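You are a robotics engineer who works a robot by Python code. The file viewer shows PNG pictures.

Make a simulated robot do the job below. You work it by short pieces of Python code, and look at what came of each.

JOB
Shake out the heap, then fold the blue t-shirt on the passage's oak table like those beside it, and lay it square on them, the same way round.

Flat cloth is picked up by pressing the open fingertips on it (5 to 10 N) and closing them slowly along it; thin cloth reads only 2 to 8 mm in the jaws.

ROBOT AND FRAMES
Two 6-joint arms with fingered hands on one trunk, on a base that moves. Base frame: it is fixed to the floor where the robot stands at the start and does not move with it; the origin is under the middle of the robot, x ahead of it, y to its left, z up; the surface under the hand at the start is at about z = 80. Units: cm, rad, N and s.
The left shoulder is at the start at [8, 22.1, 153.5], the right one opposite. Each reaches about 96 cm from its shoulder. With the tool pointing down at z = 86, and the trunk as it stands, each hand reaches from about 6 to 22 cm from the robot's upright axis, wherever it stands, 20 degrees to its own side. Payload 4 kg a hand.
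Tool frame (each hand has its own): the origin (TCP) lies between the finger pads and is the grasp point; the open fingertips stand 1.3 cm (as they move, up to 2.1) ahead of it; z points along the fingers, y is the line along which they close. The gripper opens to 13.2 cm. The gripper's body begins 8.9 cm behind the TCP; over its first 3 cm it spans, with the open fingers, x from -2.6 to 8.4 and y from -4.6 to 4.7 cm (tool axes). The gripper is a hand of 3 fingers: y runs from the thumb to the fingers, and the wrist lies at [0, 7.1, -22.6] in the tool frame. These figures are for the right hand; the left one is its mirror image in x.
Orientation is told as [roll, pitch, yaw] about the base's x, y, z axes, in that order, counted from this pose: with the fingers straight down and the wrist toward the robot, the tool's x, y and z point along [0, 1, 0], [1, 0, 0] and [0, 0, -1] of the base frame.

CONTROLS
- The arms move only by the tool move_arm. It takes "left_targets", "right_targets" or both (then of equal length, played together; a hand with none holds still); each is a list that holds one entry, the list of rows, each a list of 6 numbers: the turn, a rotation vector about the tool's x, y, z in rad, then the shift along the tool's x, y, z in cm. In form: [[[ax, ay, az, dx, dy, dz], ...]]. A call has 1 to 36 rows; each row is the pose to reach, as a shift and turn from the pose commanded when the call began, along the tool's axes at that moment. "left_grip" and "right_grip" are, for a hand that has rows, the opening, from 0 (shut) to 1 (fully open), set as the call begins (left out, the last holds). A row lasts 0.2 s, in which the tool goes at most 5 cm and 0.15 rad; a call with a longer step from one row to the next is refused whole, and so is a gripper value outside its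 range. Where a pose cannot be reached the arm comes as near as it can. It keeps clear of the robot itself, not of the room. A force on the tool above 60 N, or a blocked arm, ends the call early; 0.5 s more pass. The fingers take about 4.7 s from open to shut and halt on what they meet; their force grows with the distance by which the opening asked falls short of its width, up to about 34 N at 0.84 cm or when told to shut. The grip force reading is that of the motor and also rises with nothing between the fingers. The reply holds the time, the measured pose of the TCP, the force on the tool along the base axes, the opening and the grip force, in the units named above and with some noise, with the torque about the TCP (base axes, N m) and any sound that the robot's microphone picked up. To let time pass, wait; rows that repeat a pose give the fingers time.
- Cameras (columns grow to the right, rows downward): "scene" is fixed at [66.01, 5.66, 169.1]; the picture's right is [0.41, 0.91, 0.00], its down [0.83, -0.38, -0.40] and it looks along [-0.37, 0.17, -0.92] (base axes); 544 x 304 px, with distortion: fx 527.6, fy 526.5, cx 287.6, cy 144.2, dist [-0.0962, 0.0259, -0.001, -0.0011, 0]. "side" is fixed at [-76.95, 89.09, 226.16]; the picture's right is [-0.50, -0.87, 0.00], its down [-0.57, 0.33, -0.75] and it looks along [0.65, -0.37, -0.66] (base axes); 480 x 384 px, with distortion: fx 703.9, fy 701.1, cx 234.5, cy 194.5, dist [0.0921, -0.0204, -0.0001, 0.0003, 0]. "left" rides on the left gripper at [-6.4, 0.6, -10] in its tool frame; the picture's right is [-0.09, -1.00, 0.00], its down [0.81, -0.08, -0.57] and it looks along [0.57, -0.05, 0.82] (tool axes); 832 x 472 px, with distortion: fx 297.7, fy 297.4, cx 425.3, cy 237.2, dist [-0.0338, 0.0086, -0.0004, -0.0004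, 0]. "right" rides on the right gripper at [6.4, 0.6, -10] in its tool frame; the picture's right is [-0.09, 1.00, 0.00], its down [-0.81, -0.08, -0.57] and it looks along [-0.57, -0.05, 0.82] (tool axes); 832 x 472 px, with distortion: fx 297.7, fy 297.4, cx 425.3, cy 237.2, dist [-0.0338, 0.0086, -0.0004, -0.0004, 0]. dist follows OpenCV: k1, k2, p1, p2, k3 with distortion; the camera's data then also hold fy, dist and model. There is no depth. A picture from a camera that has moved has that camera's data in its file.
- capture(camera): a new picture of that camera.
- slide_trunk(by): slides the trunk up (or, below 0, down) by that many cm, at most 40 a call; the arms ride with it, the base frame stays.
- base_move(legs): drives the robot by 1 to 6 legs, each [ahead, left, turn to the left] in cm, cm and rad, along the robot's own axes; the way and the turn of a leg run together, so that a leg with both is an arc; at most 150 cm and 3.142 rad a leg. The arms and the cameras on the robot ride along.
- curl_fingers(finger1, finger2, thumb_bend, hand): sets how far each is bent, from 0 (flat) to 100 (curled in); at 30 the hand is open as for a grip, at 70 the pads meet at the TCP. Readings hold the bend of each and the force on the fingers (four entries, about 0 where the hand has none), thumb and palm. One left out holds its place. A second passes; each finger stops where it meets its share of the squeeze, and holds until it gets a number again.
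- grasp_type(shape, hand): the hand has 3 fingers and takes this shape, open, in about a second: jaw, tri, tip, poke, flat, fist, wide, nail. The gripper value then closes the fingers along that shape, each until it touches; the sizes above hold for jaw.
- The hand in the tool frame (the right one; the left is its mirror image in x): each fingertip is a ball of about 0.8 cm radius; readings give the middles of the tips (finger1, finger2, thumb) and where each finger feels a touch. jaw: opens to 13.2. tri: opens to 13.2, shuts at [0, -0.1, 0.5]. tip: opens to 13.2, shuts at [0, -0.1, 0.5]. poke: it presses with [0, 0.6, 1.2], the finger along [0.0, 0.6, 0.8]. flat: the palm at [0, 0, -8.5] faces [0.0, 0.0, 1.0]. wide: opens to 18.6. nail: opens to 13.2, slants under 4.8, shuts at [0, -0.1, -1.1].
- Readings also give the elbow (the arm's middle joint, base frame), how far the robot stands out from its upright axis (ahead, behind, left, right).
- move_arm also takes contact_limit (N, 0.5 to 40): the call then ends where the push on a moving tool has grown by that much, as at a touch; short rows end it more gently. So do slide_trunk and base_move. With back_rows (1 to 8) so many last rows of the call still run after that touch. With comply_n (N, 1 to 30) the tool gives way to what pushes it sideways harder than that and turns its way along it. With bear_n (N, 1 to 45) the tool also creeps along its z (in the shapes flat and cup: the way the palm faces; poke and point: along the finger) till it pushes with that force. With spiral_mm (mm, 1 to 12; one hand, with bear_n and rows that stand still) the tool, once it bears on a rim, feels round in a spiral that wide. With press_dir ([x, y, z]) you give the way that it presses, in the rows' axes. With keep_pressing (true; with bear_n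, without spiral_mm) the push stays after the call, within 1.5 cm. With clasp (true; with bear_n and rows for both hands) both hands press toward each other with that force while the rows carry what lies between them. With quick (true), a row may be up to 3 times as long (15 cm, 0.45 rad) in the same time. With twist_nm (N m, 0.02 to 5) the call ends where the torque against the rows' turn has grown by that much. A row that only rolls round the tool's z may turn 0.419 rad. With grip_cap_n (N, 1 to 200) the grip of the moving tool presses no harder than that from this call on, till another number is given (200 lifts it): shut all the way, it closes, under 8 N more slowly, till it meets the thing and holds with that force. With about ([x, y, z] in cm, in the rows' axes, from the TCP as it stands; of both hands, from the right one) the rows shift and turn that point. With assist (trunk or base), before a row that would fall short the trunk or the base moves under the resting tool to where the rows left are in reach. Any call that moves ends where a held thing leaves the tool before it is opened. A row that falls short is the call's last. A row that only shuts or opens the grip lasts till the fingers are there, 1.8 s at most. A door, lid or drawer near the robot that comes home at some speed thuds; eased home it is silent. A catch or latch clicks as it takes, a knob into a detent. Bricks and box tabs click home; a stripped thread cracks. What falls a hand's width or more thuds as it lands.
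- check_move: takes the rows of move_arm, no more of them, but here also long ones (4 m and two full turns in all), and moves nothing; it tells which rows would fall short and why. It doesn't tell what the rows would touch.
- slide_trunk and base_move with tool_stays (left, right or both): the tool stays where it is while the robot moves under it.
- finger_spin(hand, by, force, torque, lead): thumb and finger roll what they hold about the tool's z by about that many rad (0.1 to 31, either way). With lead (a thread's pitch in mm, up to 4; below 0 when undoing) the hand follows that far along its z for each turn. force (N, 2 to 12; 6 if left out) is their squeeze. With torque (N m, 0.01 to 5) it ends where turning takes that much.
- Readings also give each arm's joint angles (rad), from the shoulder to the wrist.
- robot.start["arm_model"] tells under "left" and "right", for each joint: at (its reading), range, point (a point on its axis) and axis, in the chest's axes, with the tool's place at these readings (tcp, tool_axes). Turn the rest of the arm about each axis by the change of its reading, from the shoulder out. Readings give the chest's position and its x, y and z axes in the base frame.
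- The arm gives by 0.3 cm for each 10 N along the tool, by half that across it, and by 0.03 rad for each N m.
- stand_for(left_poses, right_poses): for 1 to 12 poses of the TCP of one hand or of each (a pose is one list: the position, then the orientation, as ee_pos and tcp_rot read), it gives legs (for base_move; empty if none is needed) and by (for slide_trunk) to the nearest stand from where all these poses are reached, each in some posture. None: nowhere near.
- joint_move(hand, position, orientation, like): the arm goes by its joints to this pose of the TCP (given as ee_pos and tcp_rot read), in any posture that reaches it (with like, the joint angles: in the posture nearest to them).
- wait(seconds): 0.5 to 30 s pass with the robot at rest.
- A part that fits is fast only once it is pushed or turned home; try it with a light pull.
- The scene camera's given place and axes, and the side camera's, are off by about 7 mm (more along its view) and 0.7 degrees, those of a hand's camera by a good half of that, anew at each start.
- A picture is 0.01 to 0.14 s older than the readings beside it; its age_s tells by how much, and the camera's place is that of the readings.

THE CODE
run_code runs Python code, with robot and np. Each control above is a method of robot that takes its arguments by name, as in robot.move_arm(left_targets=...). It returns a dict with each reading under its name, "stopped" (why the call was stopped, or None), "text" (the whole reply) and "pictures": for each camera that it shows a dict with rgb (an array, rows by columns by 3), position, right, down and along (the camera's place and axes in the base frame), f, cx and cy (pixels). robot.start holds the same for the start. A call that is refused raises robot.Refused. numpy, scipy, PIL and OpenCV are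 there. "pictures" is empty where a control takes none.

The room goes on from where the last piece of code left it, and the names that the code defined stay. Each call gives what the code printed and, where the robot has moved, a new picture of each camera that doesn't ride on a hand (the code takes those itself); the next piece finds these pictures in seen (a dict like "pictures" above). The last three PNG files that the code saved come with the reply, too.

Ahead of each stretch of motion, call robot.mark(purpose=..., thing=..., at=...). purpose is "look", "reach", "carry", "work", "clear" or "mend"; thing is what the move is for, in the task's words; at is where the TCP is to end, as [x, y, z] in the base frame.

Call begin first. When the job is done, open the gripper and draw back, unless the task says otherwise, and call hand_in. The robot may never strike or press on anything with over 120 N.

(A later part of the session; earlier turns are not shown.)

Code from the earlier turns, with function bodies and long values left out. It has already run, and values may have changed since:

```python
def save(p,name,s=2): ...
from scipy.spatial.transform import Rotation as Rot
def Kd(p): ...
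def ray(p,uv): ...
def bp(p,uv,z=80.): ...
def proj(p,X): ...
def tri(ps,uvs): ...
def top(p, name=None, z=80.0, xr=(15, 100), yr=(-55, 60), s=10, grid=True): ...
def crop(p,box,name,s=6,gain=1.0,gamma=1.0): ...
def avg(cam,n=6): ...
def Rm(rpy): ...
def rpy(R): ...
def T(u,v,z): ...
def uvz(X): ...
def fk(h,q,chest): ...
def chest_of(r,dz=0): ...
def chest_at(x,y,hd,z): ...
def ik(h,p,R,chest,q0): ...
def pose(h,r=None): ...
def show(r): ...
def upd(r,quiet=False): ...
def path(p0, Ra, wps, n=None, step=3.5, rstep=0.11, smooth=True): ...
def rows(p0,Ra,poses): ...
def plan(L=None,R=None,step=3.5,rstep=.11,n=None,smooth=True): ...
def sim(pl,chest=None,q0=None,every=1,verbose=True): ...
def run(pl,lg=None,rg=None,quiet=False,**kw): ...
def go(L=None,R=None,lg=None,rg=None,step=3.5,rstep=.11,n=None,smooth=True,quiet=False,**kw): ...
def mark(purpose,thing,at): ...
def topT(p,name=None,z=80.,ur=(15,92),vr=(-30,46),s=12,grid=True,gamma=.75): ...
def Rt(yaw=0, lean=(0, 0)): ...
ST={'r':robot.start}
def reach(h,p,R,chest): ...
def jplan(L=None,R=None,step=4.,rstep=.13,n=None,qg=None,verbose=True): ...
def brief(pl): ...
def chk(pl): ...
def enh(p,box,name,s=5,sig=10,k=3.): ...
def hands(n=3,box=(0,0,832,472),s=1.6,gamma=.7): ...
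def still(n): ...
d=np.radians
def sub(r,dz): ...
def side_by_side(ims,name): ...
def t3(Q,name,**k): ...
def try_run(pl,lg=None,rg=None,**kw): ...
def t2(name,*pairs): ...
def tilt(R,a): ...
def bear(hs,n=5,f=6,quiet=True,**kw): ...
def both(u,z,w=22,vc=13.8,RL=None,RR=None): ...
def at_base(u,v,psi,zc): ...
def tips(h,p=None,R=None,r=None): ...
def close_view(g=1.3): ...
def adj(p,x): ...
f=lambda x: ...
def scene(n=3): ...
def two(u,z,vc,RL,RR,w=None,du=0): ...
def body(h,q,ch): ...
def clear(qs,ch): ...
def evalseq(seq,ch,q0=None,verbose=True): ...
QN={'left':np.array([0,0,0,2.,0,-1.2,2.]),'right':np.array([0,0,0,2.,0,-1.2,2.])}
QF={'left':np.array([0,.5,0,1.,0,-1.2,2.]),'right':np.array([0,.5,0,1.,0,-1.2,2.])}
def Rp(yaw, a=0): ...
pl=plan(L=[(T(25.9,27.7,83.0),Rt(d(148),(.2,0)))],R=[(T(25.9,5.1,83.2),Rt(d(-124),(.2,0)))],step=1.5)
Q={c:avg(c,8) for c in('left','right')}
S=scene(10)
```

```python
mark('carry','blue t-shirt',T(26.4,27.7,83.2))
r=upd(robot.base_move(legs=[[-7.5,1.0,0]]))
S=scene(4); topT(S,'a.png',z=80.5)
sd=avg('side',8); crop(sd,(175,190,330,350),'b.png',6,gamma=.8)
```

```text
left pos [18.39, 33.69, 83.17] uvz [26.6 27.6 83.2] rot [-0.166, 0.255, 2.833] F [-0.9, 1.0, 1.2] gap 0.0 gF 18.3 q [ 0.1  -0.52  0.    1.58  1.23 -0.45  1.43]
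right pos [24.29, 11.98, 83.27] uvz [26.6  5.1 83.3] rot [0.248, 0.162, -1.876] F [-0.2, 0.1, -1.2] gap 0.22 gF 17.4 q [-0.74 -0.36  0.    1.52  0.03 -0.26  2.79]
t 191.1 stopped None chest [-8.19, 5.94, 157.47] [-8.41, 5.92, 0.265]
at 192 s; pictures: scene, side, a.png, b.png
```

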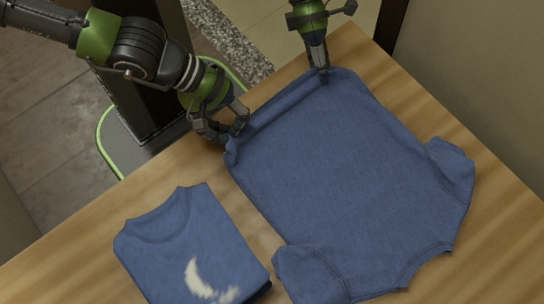

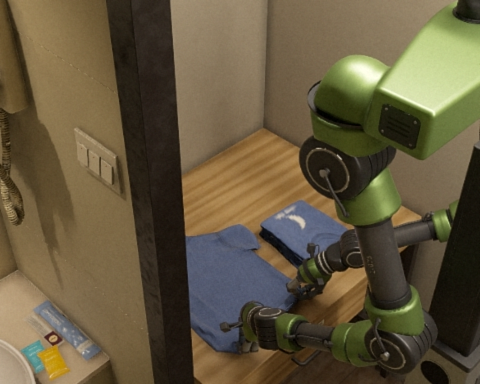

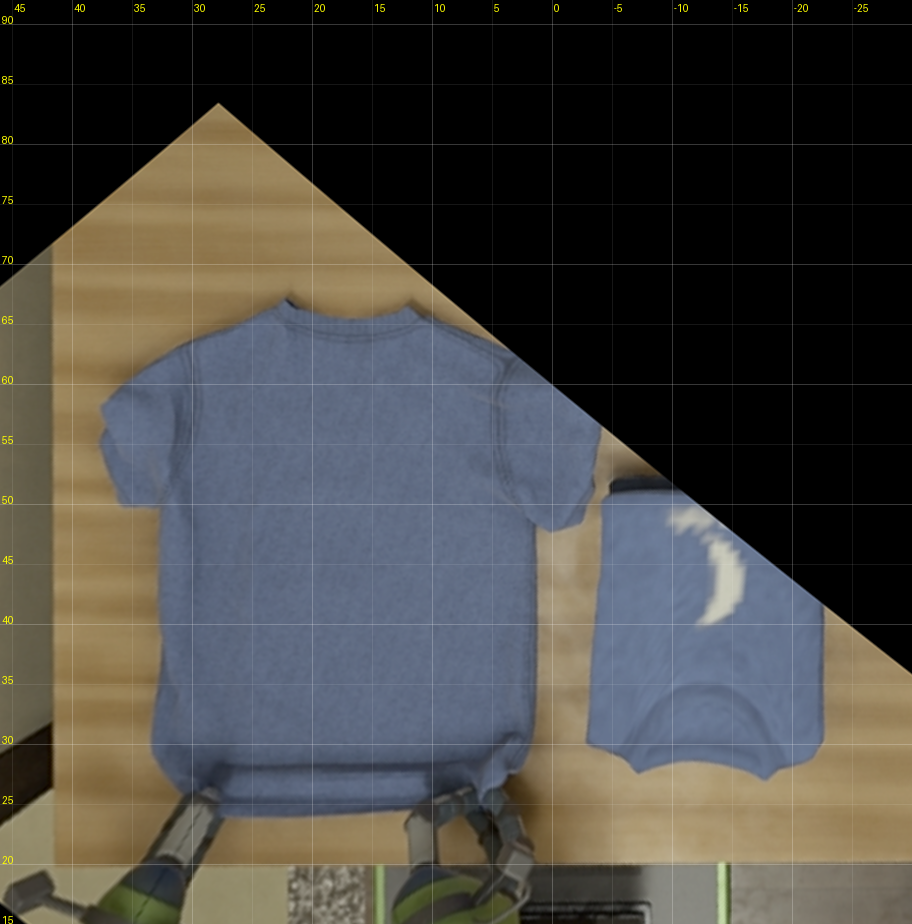

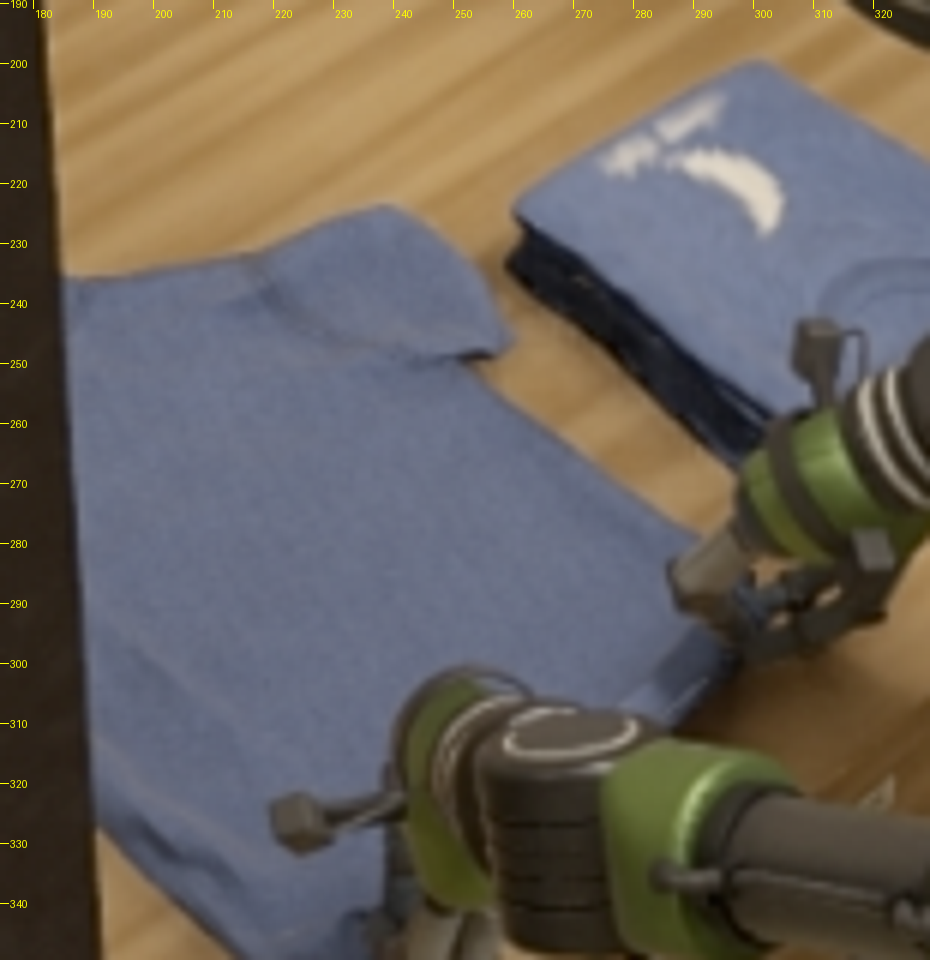

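```python
pL,RL=pose('left');pR,RR=pose('right')
pl=plan(L=[(T(25.0,28.4,82.5),RL)],R=[(T(25.0,5.5,82.6),RR)],n=5)
mark('work','blue t-shirt',T(25.0,28.4,82.5))
r=try_run(pl)
S=scene(4); topT(S,'a.png',z=80.5,ur=(15,75),vr=(-10,44),s=16)
close_view()
topT(S,'b.png',z=80.5,ur=(15,75),vr=(-10,44),s=16)
```

```text
left pos [16.47, 33.9, 82.54] uvz [24.8 28.4 82.5] rot [-0.166, 0.257, 2.833] F [-0.9, 0.2, 0.8] gap 0.0 gF 17.9 q [ 0.18 -0.54  0.    1.56  1.3  -0.51  1.31]
right pos [22.6, 11.84, 82.65] uvz [24.9  5.5 82.6] rot [0.248, 0.164, -1.876] F [0.2, 0.9, -0.7] gap 0.22 gF 18.4 q [-0.81 -0.38  0.    1.5  -0.18 -0.24  3.03]
t 193.8 stopped None chest [-8.45, 5.89, 157.47] [-8.41, 5.92, 0.265]
  > left joints allow a turn about the tool's z of: [6.283, -2.967]
  > right joints allow a turn about the tool's z of: [0.0, 0.0]
at 194 s; pictures: scene, side, a.png, b.png
```

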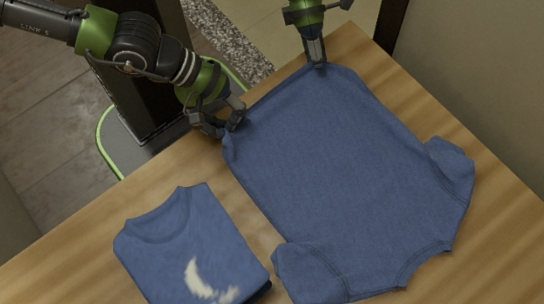

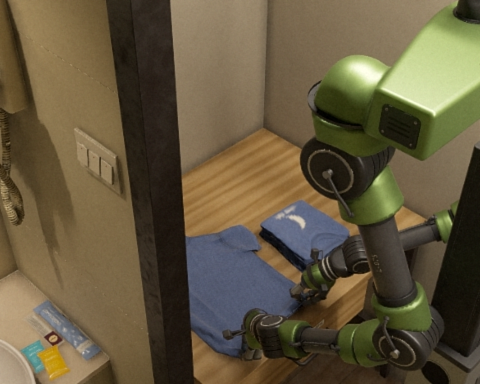

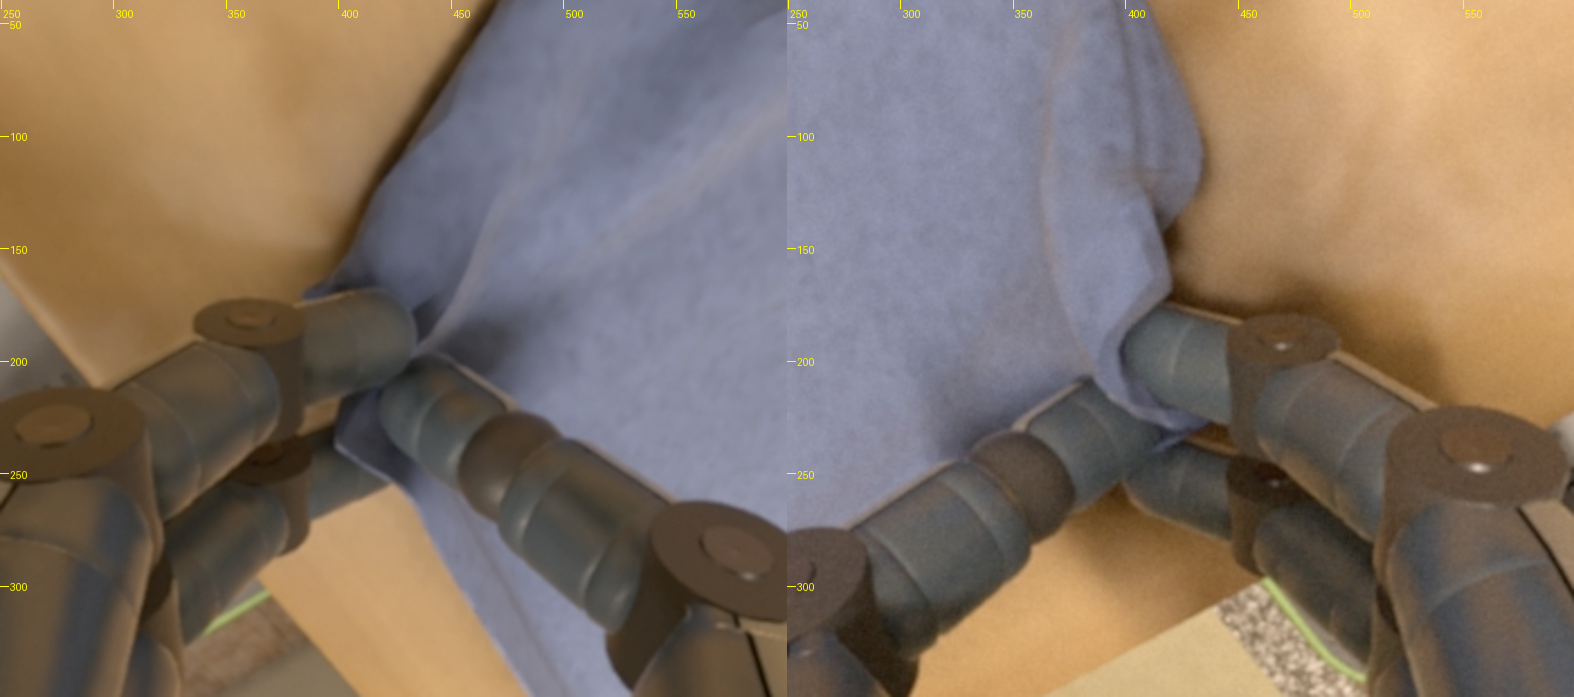

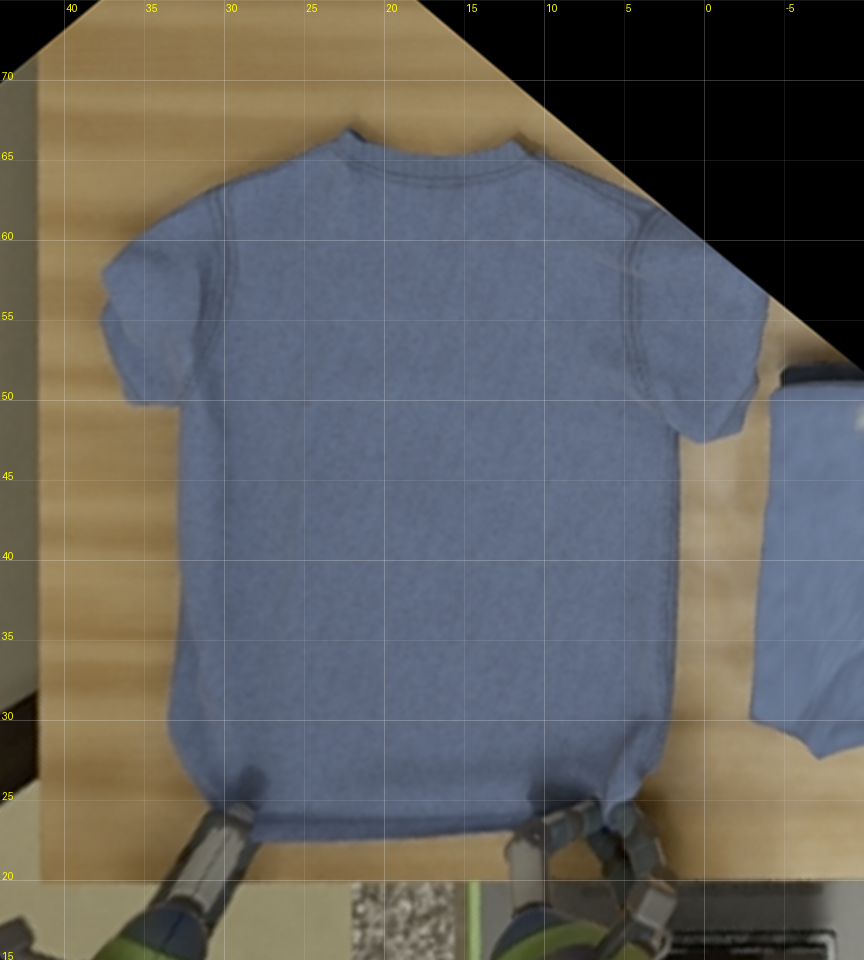

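```python
print(uvz(np.r_[ST['r']['robot x, y, heading'][:2],0]))
for yaw,a in[(-120,0),(-135,0),(-135,-.2),(-145,-.2),(-145,0),(-145,.2),(-150,-.3)]:
    print(yaw,a,end=' ')
    evalseq([{'right':(T(57.8,35.5,81.5),Rp(yaw,a))}],at_base(-1,15,0,138),{'right':QF['right']})
for yaw,a in[(100,-.2),(115,-.2),(115,-.3),(125,-.2),(135,-.2),(135,0),(100,-.35)]:
    print(yaw,a,end=' ')
    evalseq([{'left':(T(25.8,32,81.5),Rp(yaw,a))}],at_base(-1,15,0,138),{'left':QN['left']})
mark('clear','blue t-shirt',T(24,28.4,87))
upd(robot.move_arm(left_targets=still(1),right_targets=still(1),left_grip=.3,right_grip=.3),True)
pl=plan(L=[(T(23.6,28.6,87.5),Rt(d(140),(.25,0)))],R=[(T(24.2,5.5,87.5),Rt(d(-116),(.22,0)))],n=3)
r=try_run(pl)
S=scene(4); close_view()
topT(S,'b.png',z=80.5,ur=(15,75),vr=(-10,44),s=16)
```

```text
[-6.5  7.9  0. ]
-120 0 {'r': 0.0} {'wall': 0.1, 'stack': 20.9, 'table': 7.5} [-0.65  0.68  0.79  0.34 -0.84  2.6 ]
-135 0 {'r': 0.0} {'wall': 0.9, 'stack': 20.6, 'table': 7.5} [-0.68  0.66  0.83  0.09 -0.79  3.  ]
-135 -0.2 {'r': 0.0} {'wall': 1.5, 'stack': 20.2, 'table': 7.3} [-0.61  0.69  0.75  0.38 -0.8   2.87]
-145 -0.2 {'r': 1.48} {'wall': 2.2, 'stack': 19.6, 'table': 6.9} [-0.6   0.67  0.77  0.32 -0.76  3.  ]
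-145 0 {'r': 3.04} {'wall': 1.7, 'stack': 20.5, 'table': 7.2} [-0.65  0.67  0.8   0.15 -0.77  3.  ]
-145 0.2 {'r': 4.53} {'wall': 1.4, 'stack': 20.4, 'table': 7.5} [-0.7   0.64  0.85 -0.03 -0.79  3.  ]
-150 -0.3 {'r': 2.08} {'wall': 2.8, 'stack': 18.7, 'table': 6.3} [-0.57  0.68  0.73  0.44 -0.73  3.  ]
100 -0.2 {'l': 0.0} {'wall': 1.0, 'stack': 28.2, 'table': 7.3} [ 0.09 -0.68  2.28  0.69 -1.38  1.53]
115 -0.2 {'l': 0.0} {'wall': 3.2, 'stack': 28.3, 'table': 7.3} [-0.04 -0.72  2.29  0.59 -1.13  1.84]
115 -0.3 {'l': 0.0} {'wall': 4.8, 'stack': 28.1, 'table': 7.0} [-0.14 -0.78  2.29  0.54 -0.96  1.85]
125 -0.2 {'l': 0.0} {'wall': 4.1, 'stack': 28.6, 'table': 7.3} [-0.15 -0.74  2.3   0.45 -0.97  2.12]
135 -0.2 {'l': 0.0} {'wall': 3.5, 'stack': 29.0, 'table': 7.3} [-0.28 -0.74  2.3   0.24 -0.87  2.47]
135 0 {'l': 0.0} {'wall': 1.3, 'stack': 29.6, 'table': 7.5} [ 0.   -0.66  2.28  0.52 -1.14  2.25]
100 -0.35 {'l': 0.0} {'wall': 3.8, 'stack': 28.1, 'table': 6.8} [ 0.06 -0.77  2.28  0.72 -1.19  1.39]
left pos [15.2, 33.84, 87.48] uvz [23.6 28.6 87.5] rot [-0.166, 0.19, 2.695] F [-0.9, 1.1, 1.2] gap 3.86 gF 0.1 q [ 0.27 -0.61  0.    1.79  1.   -0.75  1.5 ]
right pos [21.89, 11.74, 87.53] uvz [24.2  5.5 87.5] rot [0.197, 0.094, -1.749] F [0.0, -0.6, -1.5] gap 4.03 gF 0.1 q [-0.73 -0.42  0.    1.72  0.28 -0.51  2.5 ]
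t 197.0 stopped None chest [-8.47, 5.88, 157.47] [-8.42, 5.92, 0.265]
  > left joints allow a turn about the tool's z of: [0.0, -0.349]
  > right joints allow a turn about the tool's z of: [0.0, -5.76]
at 197 s; pictures: scene, side, a.png, b.png
```

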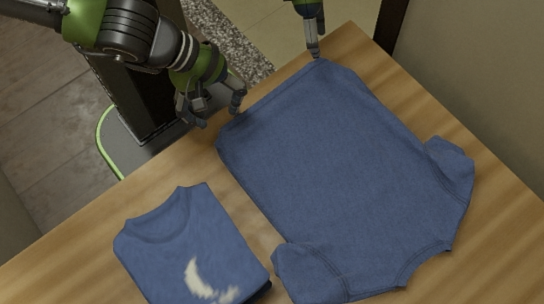

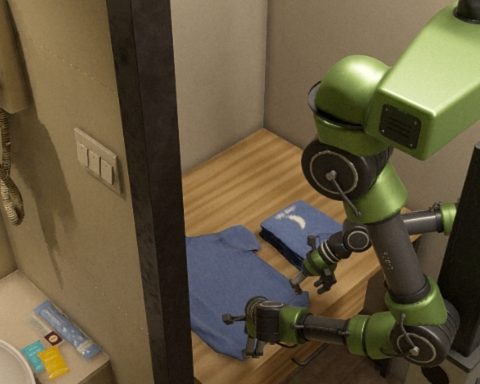

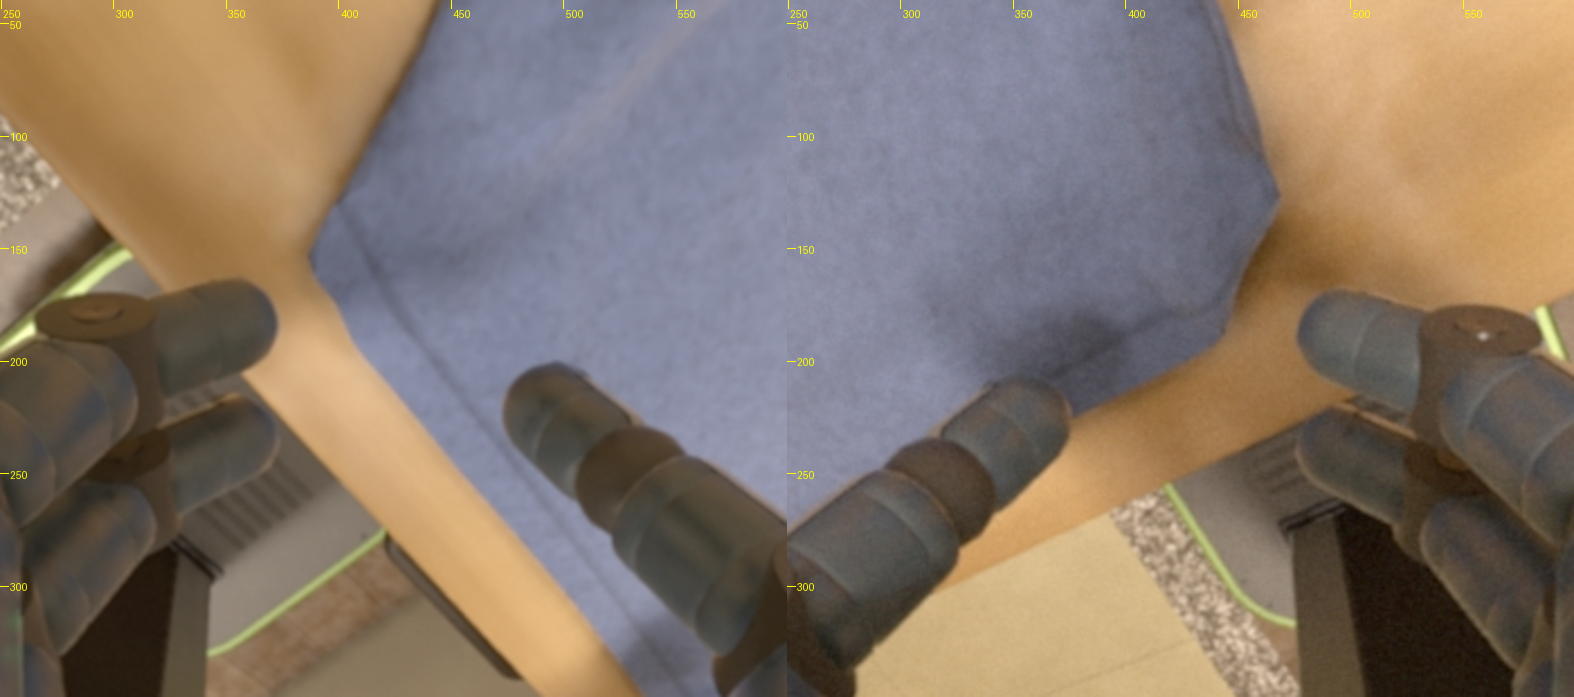

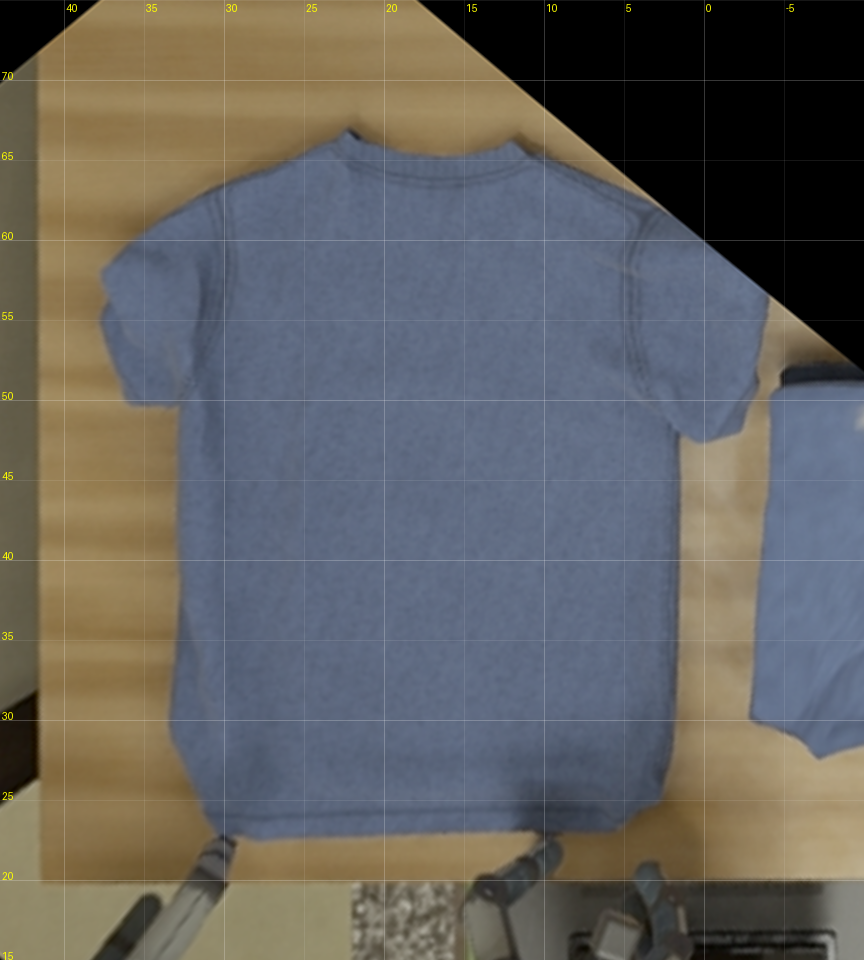

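```python
def evalplan(pl,ch=None,every=1,verbose=False):
    ch=ch or chest_of(ST['r']); n=len(next(iter(pl.values())))
    seq=[{h:(pl[h][i] if h in pl else pose(h)) for h in('left','right')} for i in list(range(0,n,every))+[n-1]]
    o=evalseq(seq,ch,verbose=verbose)
    print('rows',n,'ikerr %.2f'%max(max(a[0].values()) for a in o),{k:round(float(min(a[1][k] for a in o)),1) for k in o[0][1]},'q',*[o[-1][2][h][[0,1,3,4,5,6]].round(2) for h in('left','right')])
    return o
chF=at_base(-1.5,15,0,138)
evalseq([{'left':(T(28.5,33,81.5),Rp(110,-.3)),'right':(T(57.8,35.5,81.5),Rp(-135,-.2))},
 {'left':(T(28.5,27,86),Rt(d(105),(0.15,.2))),'right':(T(57.8,27,91),Rt(d(-120),(0,.3)))},
 {'left':(T(28.5,20.5,82.5),Rt(d(100),(0.1,.45))),'right':(T(57.8,16,82.5),Rt(d(-110),(0,.45)))}],chF,{'left':QN['left'],'right':QF['right']})
off=np.array([5,7.1,-19.5])
gl=np.array([28.5,32.5,88])-off; gr=np.array([56.5,33,92])-off
pl=plan(L=[(T(*gl),Rp(110,-.3))],R=[(T(34,8,99),Rt(d(-120),(.1,.1))),(T(*gr),Rp(-130,-.2))],step=4.2)
o=evalplan(pl); chk(pl)
```

```text
{'l': 0.0, 'r': 0.0} {'arms': 13.4, 'wall': 1.5, 'stack': 20.6, 'table': 7.0} [ 0.03 -0.68  2.26  0.63 -1.15  1.65] [-0.6   0.71  0.71  0.39 -0.79  2.85]
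{'l': 0.0, 'r': 0.0} {'arms': 10.1, 'wall': 7.0, 'stack': 13.4, 'table': 11.7} [-0.42 -0.51  2.35  0.32 -1.36  2.19] [-0.42  0.42  1.41  0.67 -1.12  2.51]
{'l': 0.0, 'r': 0.0} {'arms': 7.2, 'wall': 12.0, 'stack': 7.5, 'table': 7.4} [-0.81 -0.28  2.09  0.02 -1.5   2.5 ] [-0.15  0.33  1.24  1.1  -1.22  1.91]
rows 12 ikerr 0.00 {'arms': 11.3, 'wall': 5.6, 'stack': 8.0, 'table': 14.8} q [-0.01 -0.67  2.45  0.58 -1.29  1.8 ] [-0.57  0.62  1.19  0.37 -1.19  2.89]
every row is in reach
at 197 s; pictures: scene, side
```

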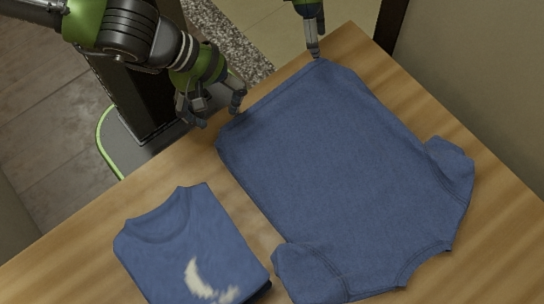

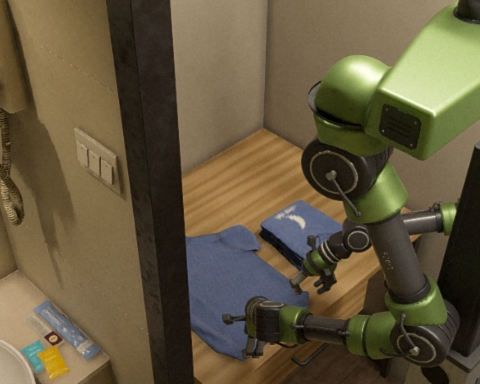

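```python
mark('reach','blue t-shirt',T(56.5,33,92))
r=run(pl,quiet=True)
r=upd(robot.base_move(legs=[[5,7.0,0.003]]),True); print(r['stopped'])
print(clear({h:np.array(ST['r'][h+'_joint angles']) for h in('left','right')},chest_of(ST['r'])))
Qh={c:avg(c,3) for c in('left','right')}
r=upd(robot.slide_trunk(by=-19.5))
print(clear({h:np.array(ST['r'][h+'_joint angles']) for h in('left','right')},chest_of(ST['r'])))
Q=hands(4)
topT(Qh['right'],'c.png',z=80.5,ur=(15,75),vr=(-25,44),s=14)
```

```text
None
{'arms': np.float64(12.695416228938388), 'wall': np.float64(2.6202137740083495), 'stack': np.float64(36.56122128682803), 'table': np.float64(33.2)}
left pos [18.88, 39.0, 88.05] uvz [28.5 32.6 88. ] rot [-0.295, 0.002, 2.192] F [-1.1, 0.9, 1.9] gap 3.86 gF 0.1 q [-0.01 -0.68  0.    2.46  0.58 -1.29  1.8 ]
right pos [45.67, 46.83, 92.08] uvz [56.4 33.1 92.1] rot [-0.197, 0.002, -1.998] F [-0.6, -0.1, 0.4] gap 4.03 gF 0.2 q [-0.58  0.6   0.    1.24  0.36 -1.2   2.9 ]
t 205.2 stopped None chest [-5.39, 14.1, 137.92] [-5.66, 13.93, 0.271]
{'arms': np.float64(12.695416228938388), 'wall': np.float64(2.420097323024833), 'stack': np.float64(17.885939805440334), 'table': np.float64(13.7)}
at 205 s; pictures: scene, side, a.png, b.png, c.png
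```

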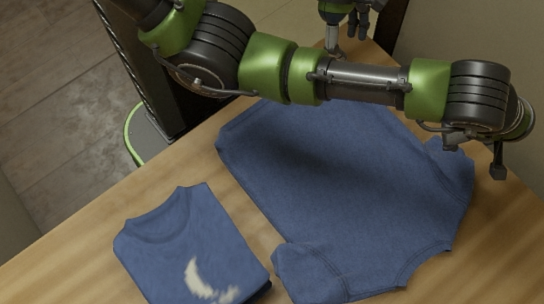

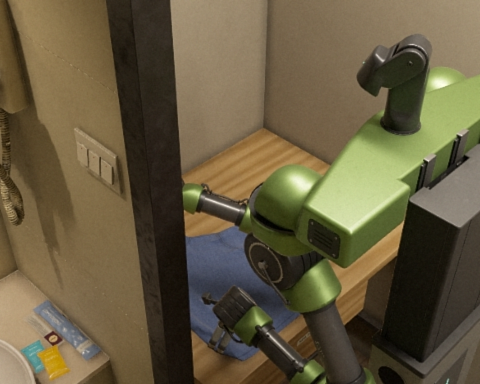

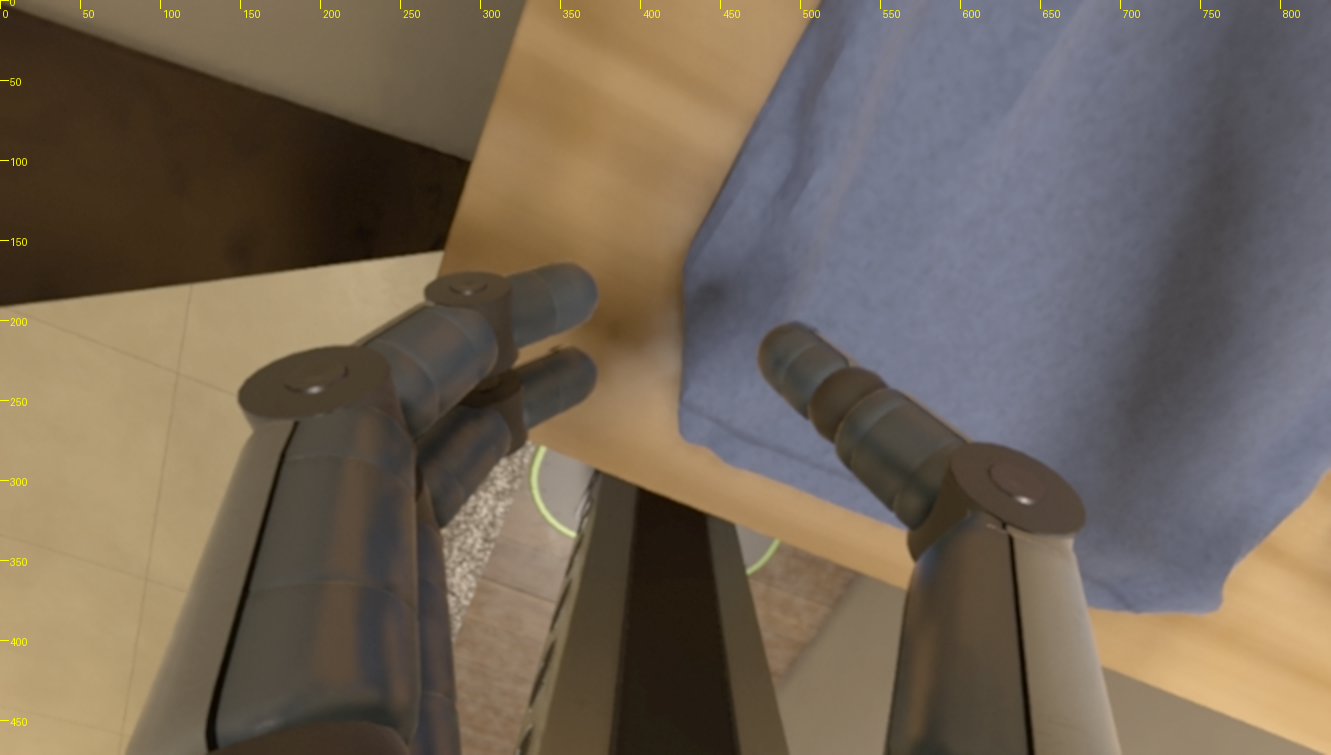

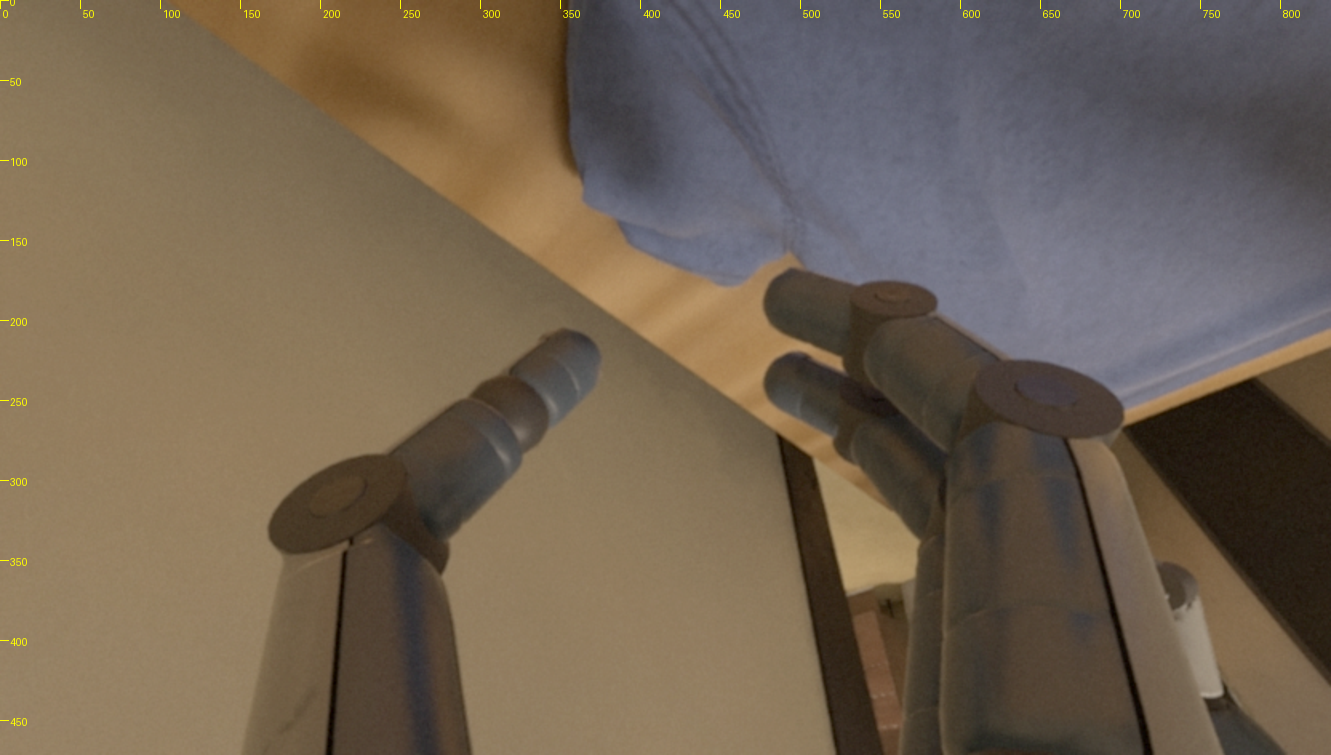

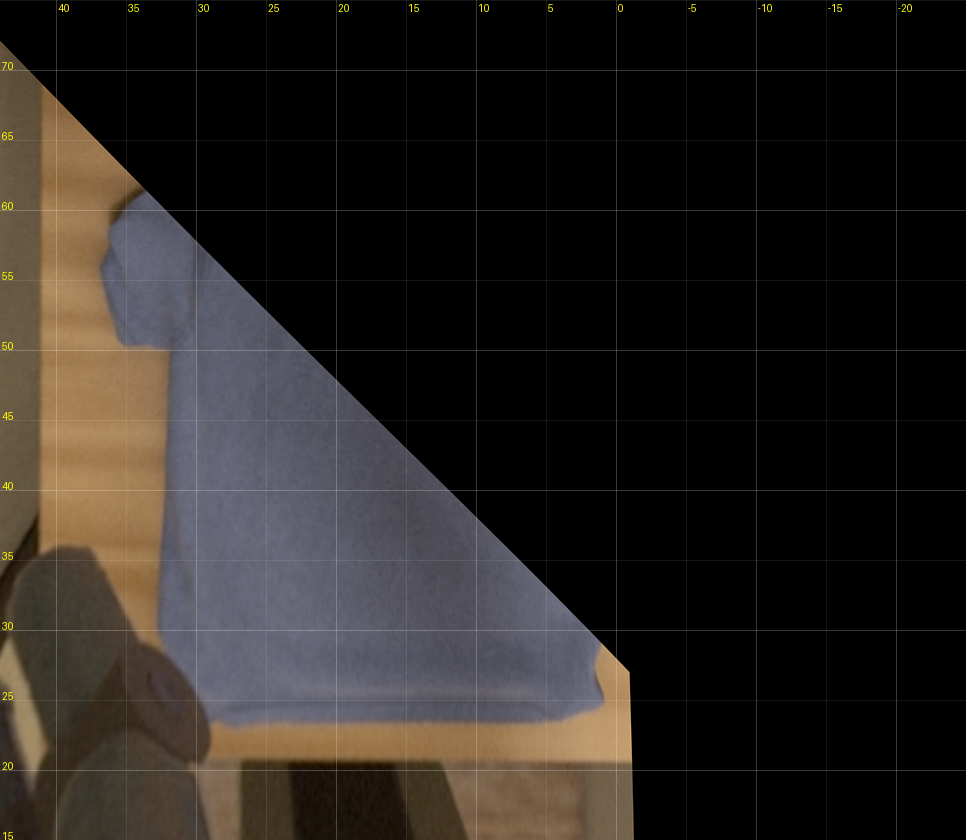

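```python
S=scene(5)
a=topT(Q['right'],None,z=80.6,ur=(42,68),vr=(20,44),s=30)
b=topT(S,None,z=80.6,ur=(42,68),vr=(20,44),s=30)
side_by_side([a,b],'a.png')
a=topT(Q['left'],None,z=80.5,ur=(18,44),vr=(0,44),s=24)
a.save('b.png')
crop(Q['right'],(320,0,540,200),'c.png',5,gamma=.7,gain=1.2)
```

```text
at 205 s; pictures: a.png, b.png, c.png
```

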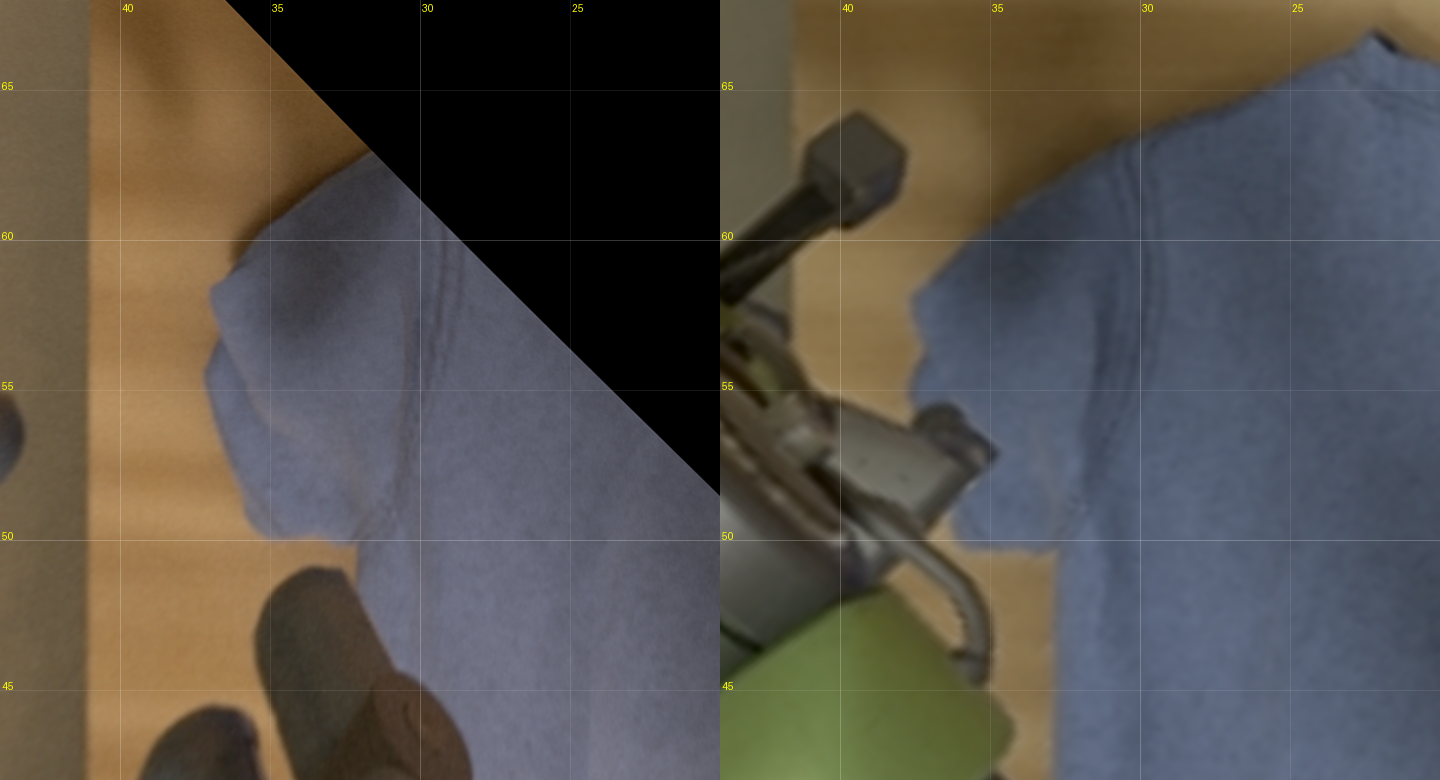

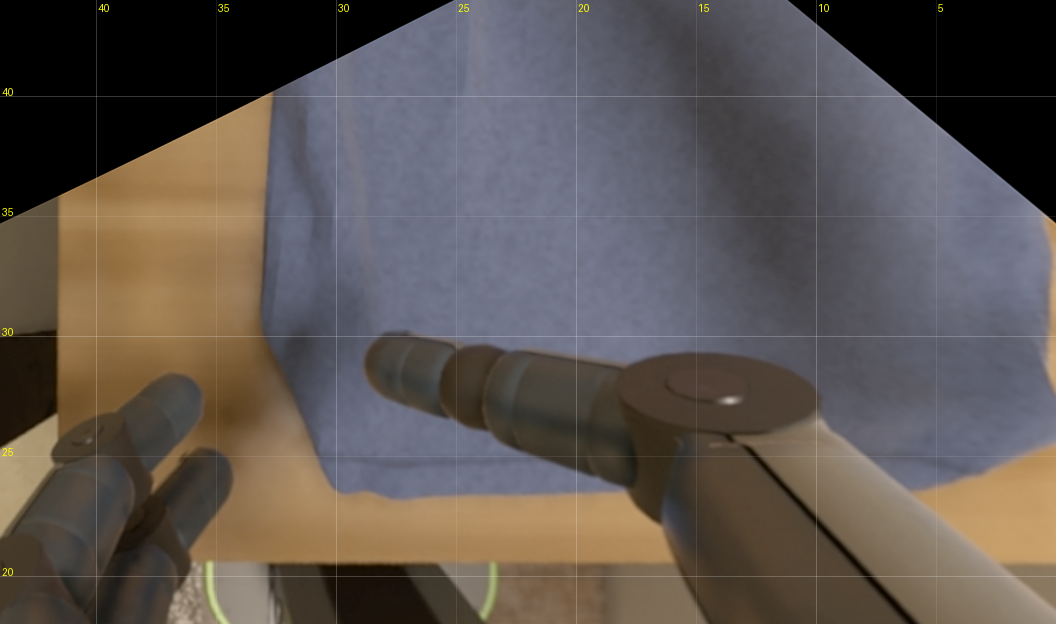

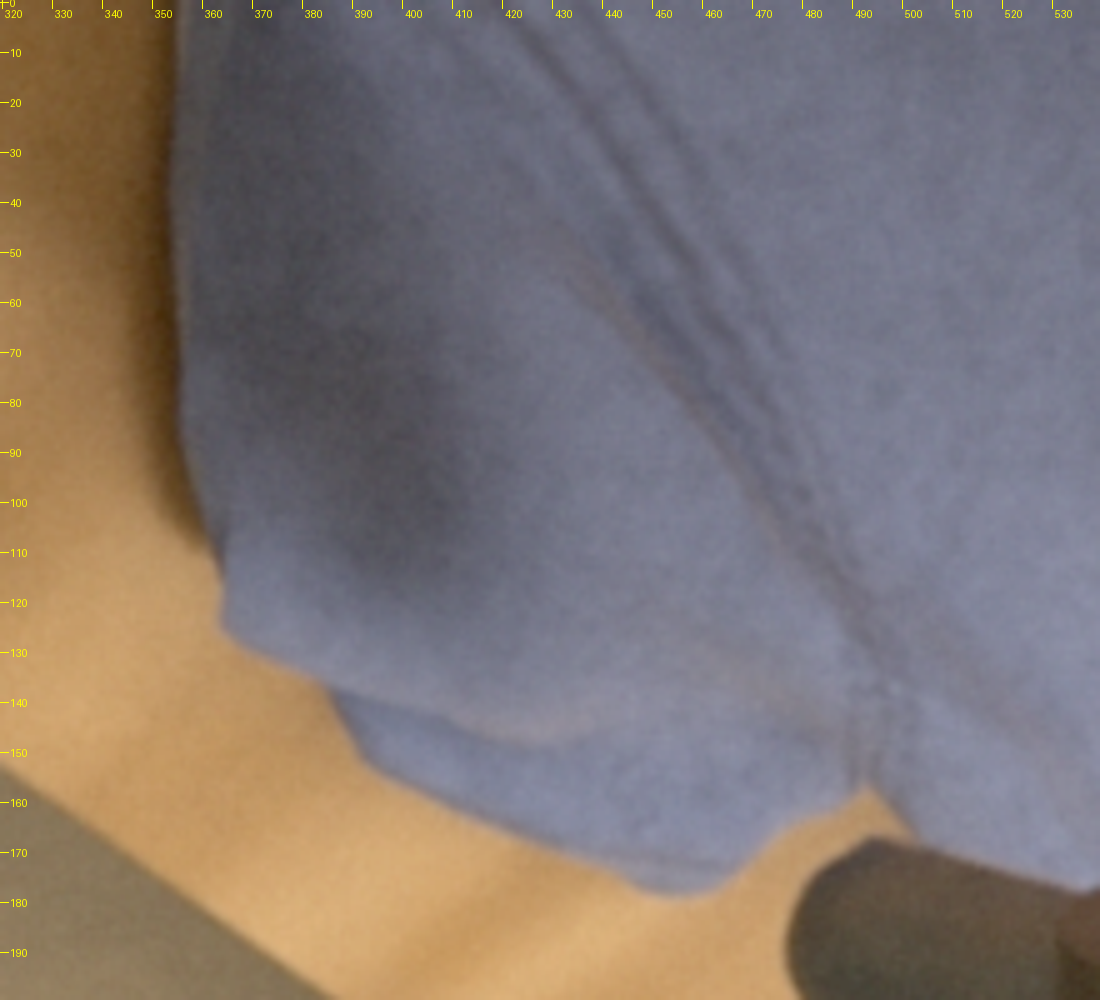

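```python
def tool_bp(pic,h,uv,x):
    p,R=pose(h); o=R.T@(pic['position']-p); r=ray(pic,uv)@R
    t=(x-o[0])/r[:,0]; return (o+r*t[:,None]).round(2)
print(tool_bp(Q['right'],'right',[(212,308),(168,328),(316,250),(355,222)],.9))
print(tool_bp(Q['right'],'right',[(655,245),(701,258),(557,186),(495,187)],2.1))
print(ST['r']['right_fingertips'])
# wall foot seen by each camera
print([uvz(x) for x in bp(Q['right'],[(125,10),(250,100),(380,190),(480,262)],80.15)])
print([uvz(x) for x in bp(Q['left'],[(326,5),(295,95),(279,152)],80.15)])
```

```text
[[ 0.9  -5.68 -4.73]
 [ 0.9  -6.51 -5.33]
 [ 0.9  -3.5  -2.44]
 [ 0.9  -2.52 -0.89]]
[[ 2.1   5.24 -4.88]
 [ 2.1   5.85 -5.41]
 [ 2.1   4.22 -1.71]
 [ 2.1   2.38 -1.44]]
[[1.18, 2.79, 0.52], [-1.22, 2.83, 0.48], [0.01, -2.93, 0.41]]
[array([71.9, 41. , 80.2]), array([64.9, 41.1, 80.2]), array([53.8, 41. , 80.2]), array([39.8, 41. , 80.2])]
[array([35.6, 41.8, 80.2]), array([30.6, 41.8, 80.2]), array([27. , 41.7, 80.2])]
at 205 s; pictures: none, as the robot has not moved
```

```python
RLp=tilt(Rp(117,-.2),-.06); RRp=Rp(-136,-.18)
pl=plan(L=[(T(28.3,32.2,84.5),RLp),(T(28.3,32.2,82.1),RLp)],R=[(T(58.5,35.3,85.5),RRp),(T(58.7,35.5,82.4),RRp)],step=2.2)
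evalplan(pl)
mark('reach','blue t-shirt',T(58.7,35.5,81.7))
r=try_run(pl)
print(tips('left'),tips('right'))
Q=close_view()
```

```text
rows 6 ikerr 0.00 {'arms': 10.5, 'wall': 1.5, 'stack': 18.9, 'table': 7.9} q [-0.12 -0.62  2.28  0.46 -1.18  2.02] [-0.6   0.72  0.72  0.34 -0.8   2.89]
left pos [18.8, 38.48, 82.05] uvz [28.3 32.2 82. ] rot [-0.204, -0.056, 2.32] F [-0.6, 0.8, 2.0] gap 3.86 gF 0.1 q [-0.13 -0.63  0.    2.29  0.46 -1.16  2.02]
right pos [47.17, 49.66, 82.46] uvz [58.6 35.5 82.5] rot [-0.183, -0.004, -2.105] F [-0.6, -0.6, 0.4] gap 4.03 gF 0.2 q [-0.6   0.7   0.    0.78  0.34 -0.83  2.9 ]
t 207.7 stopped None chest [-5.37, 14.12, 137.91] [-5.66, 13.93, 0.271]
  > left joints allow a turn about the tool's z of: [1.047, -0.524]
  > right joints allow a turn about the tool's z of: [0.0, -0.698]
[[28.1 35.3 82. ]
 [26.  34.2 81.5]
 [29.8 29.6 81.5]] [[57.3 32.7 81.7]
 [55.7 34.4 82.2]
 [60.7 37.5 82. ]]
at 208 s; pictures: scene, side, a.png
```

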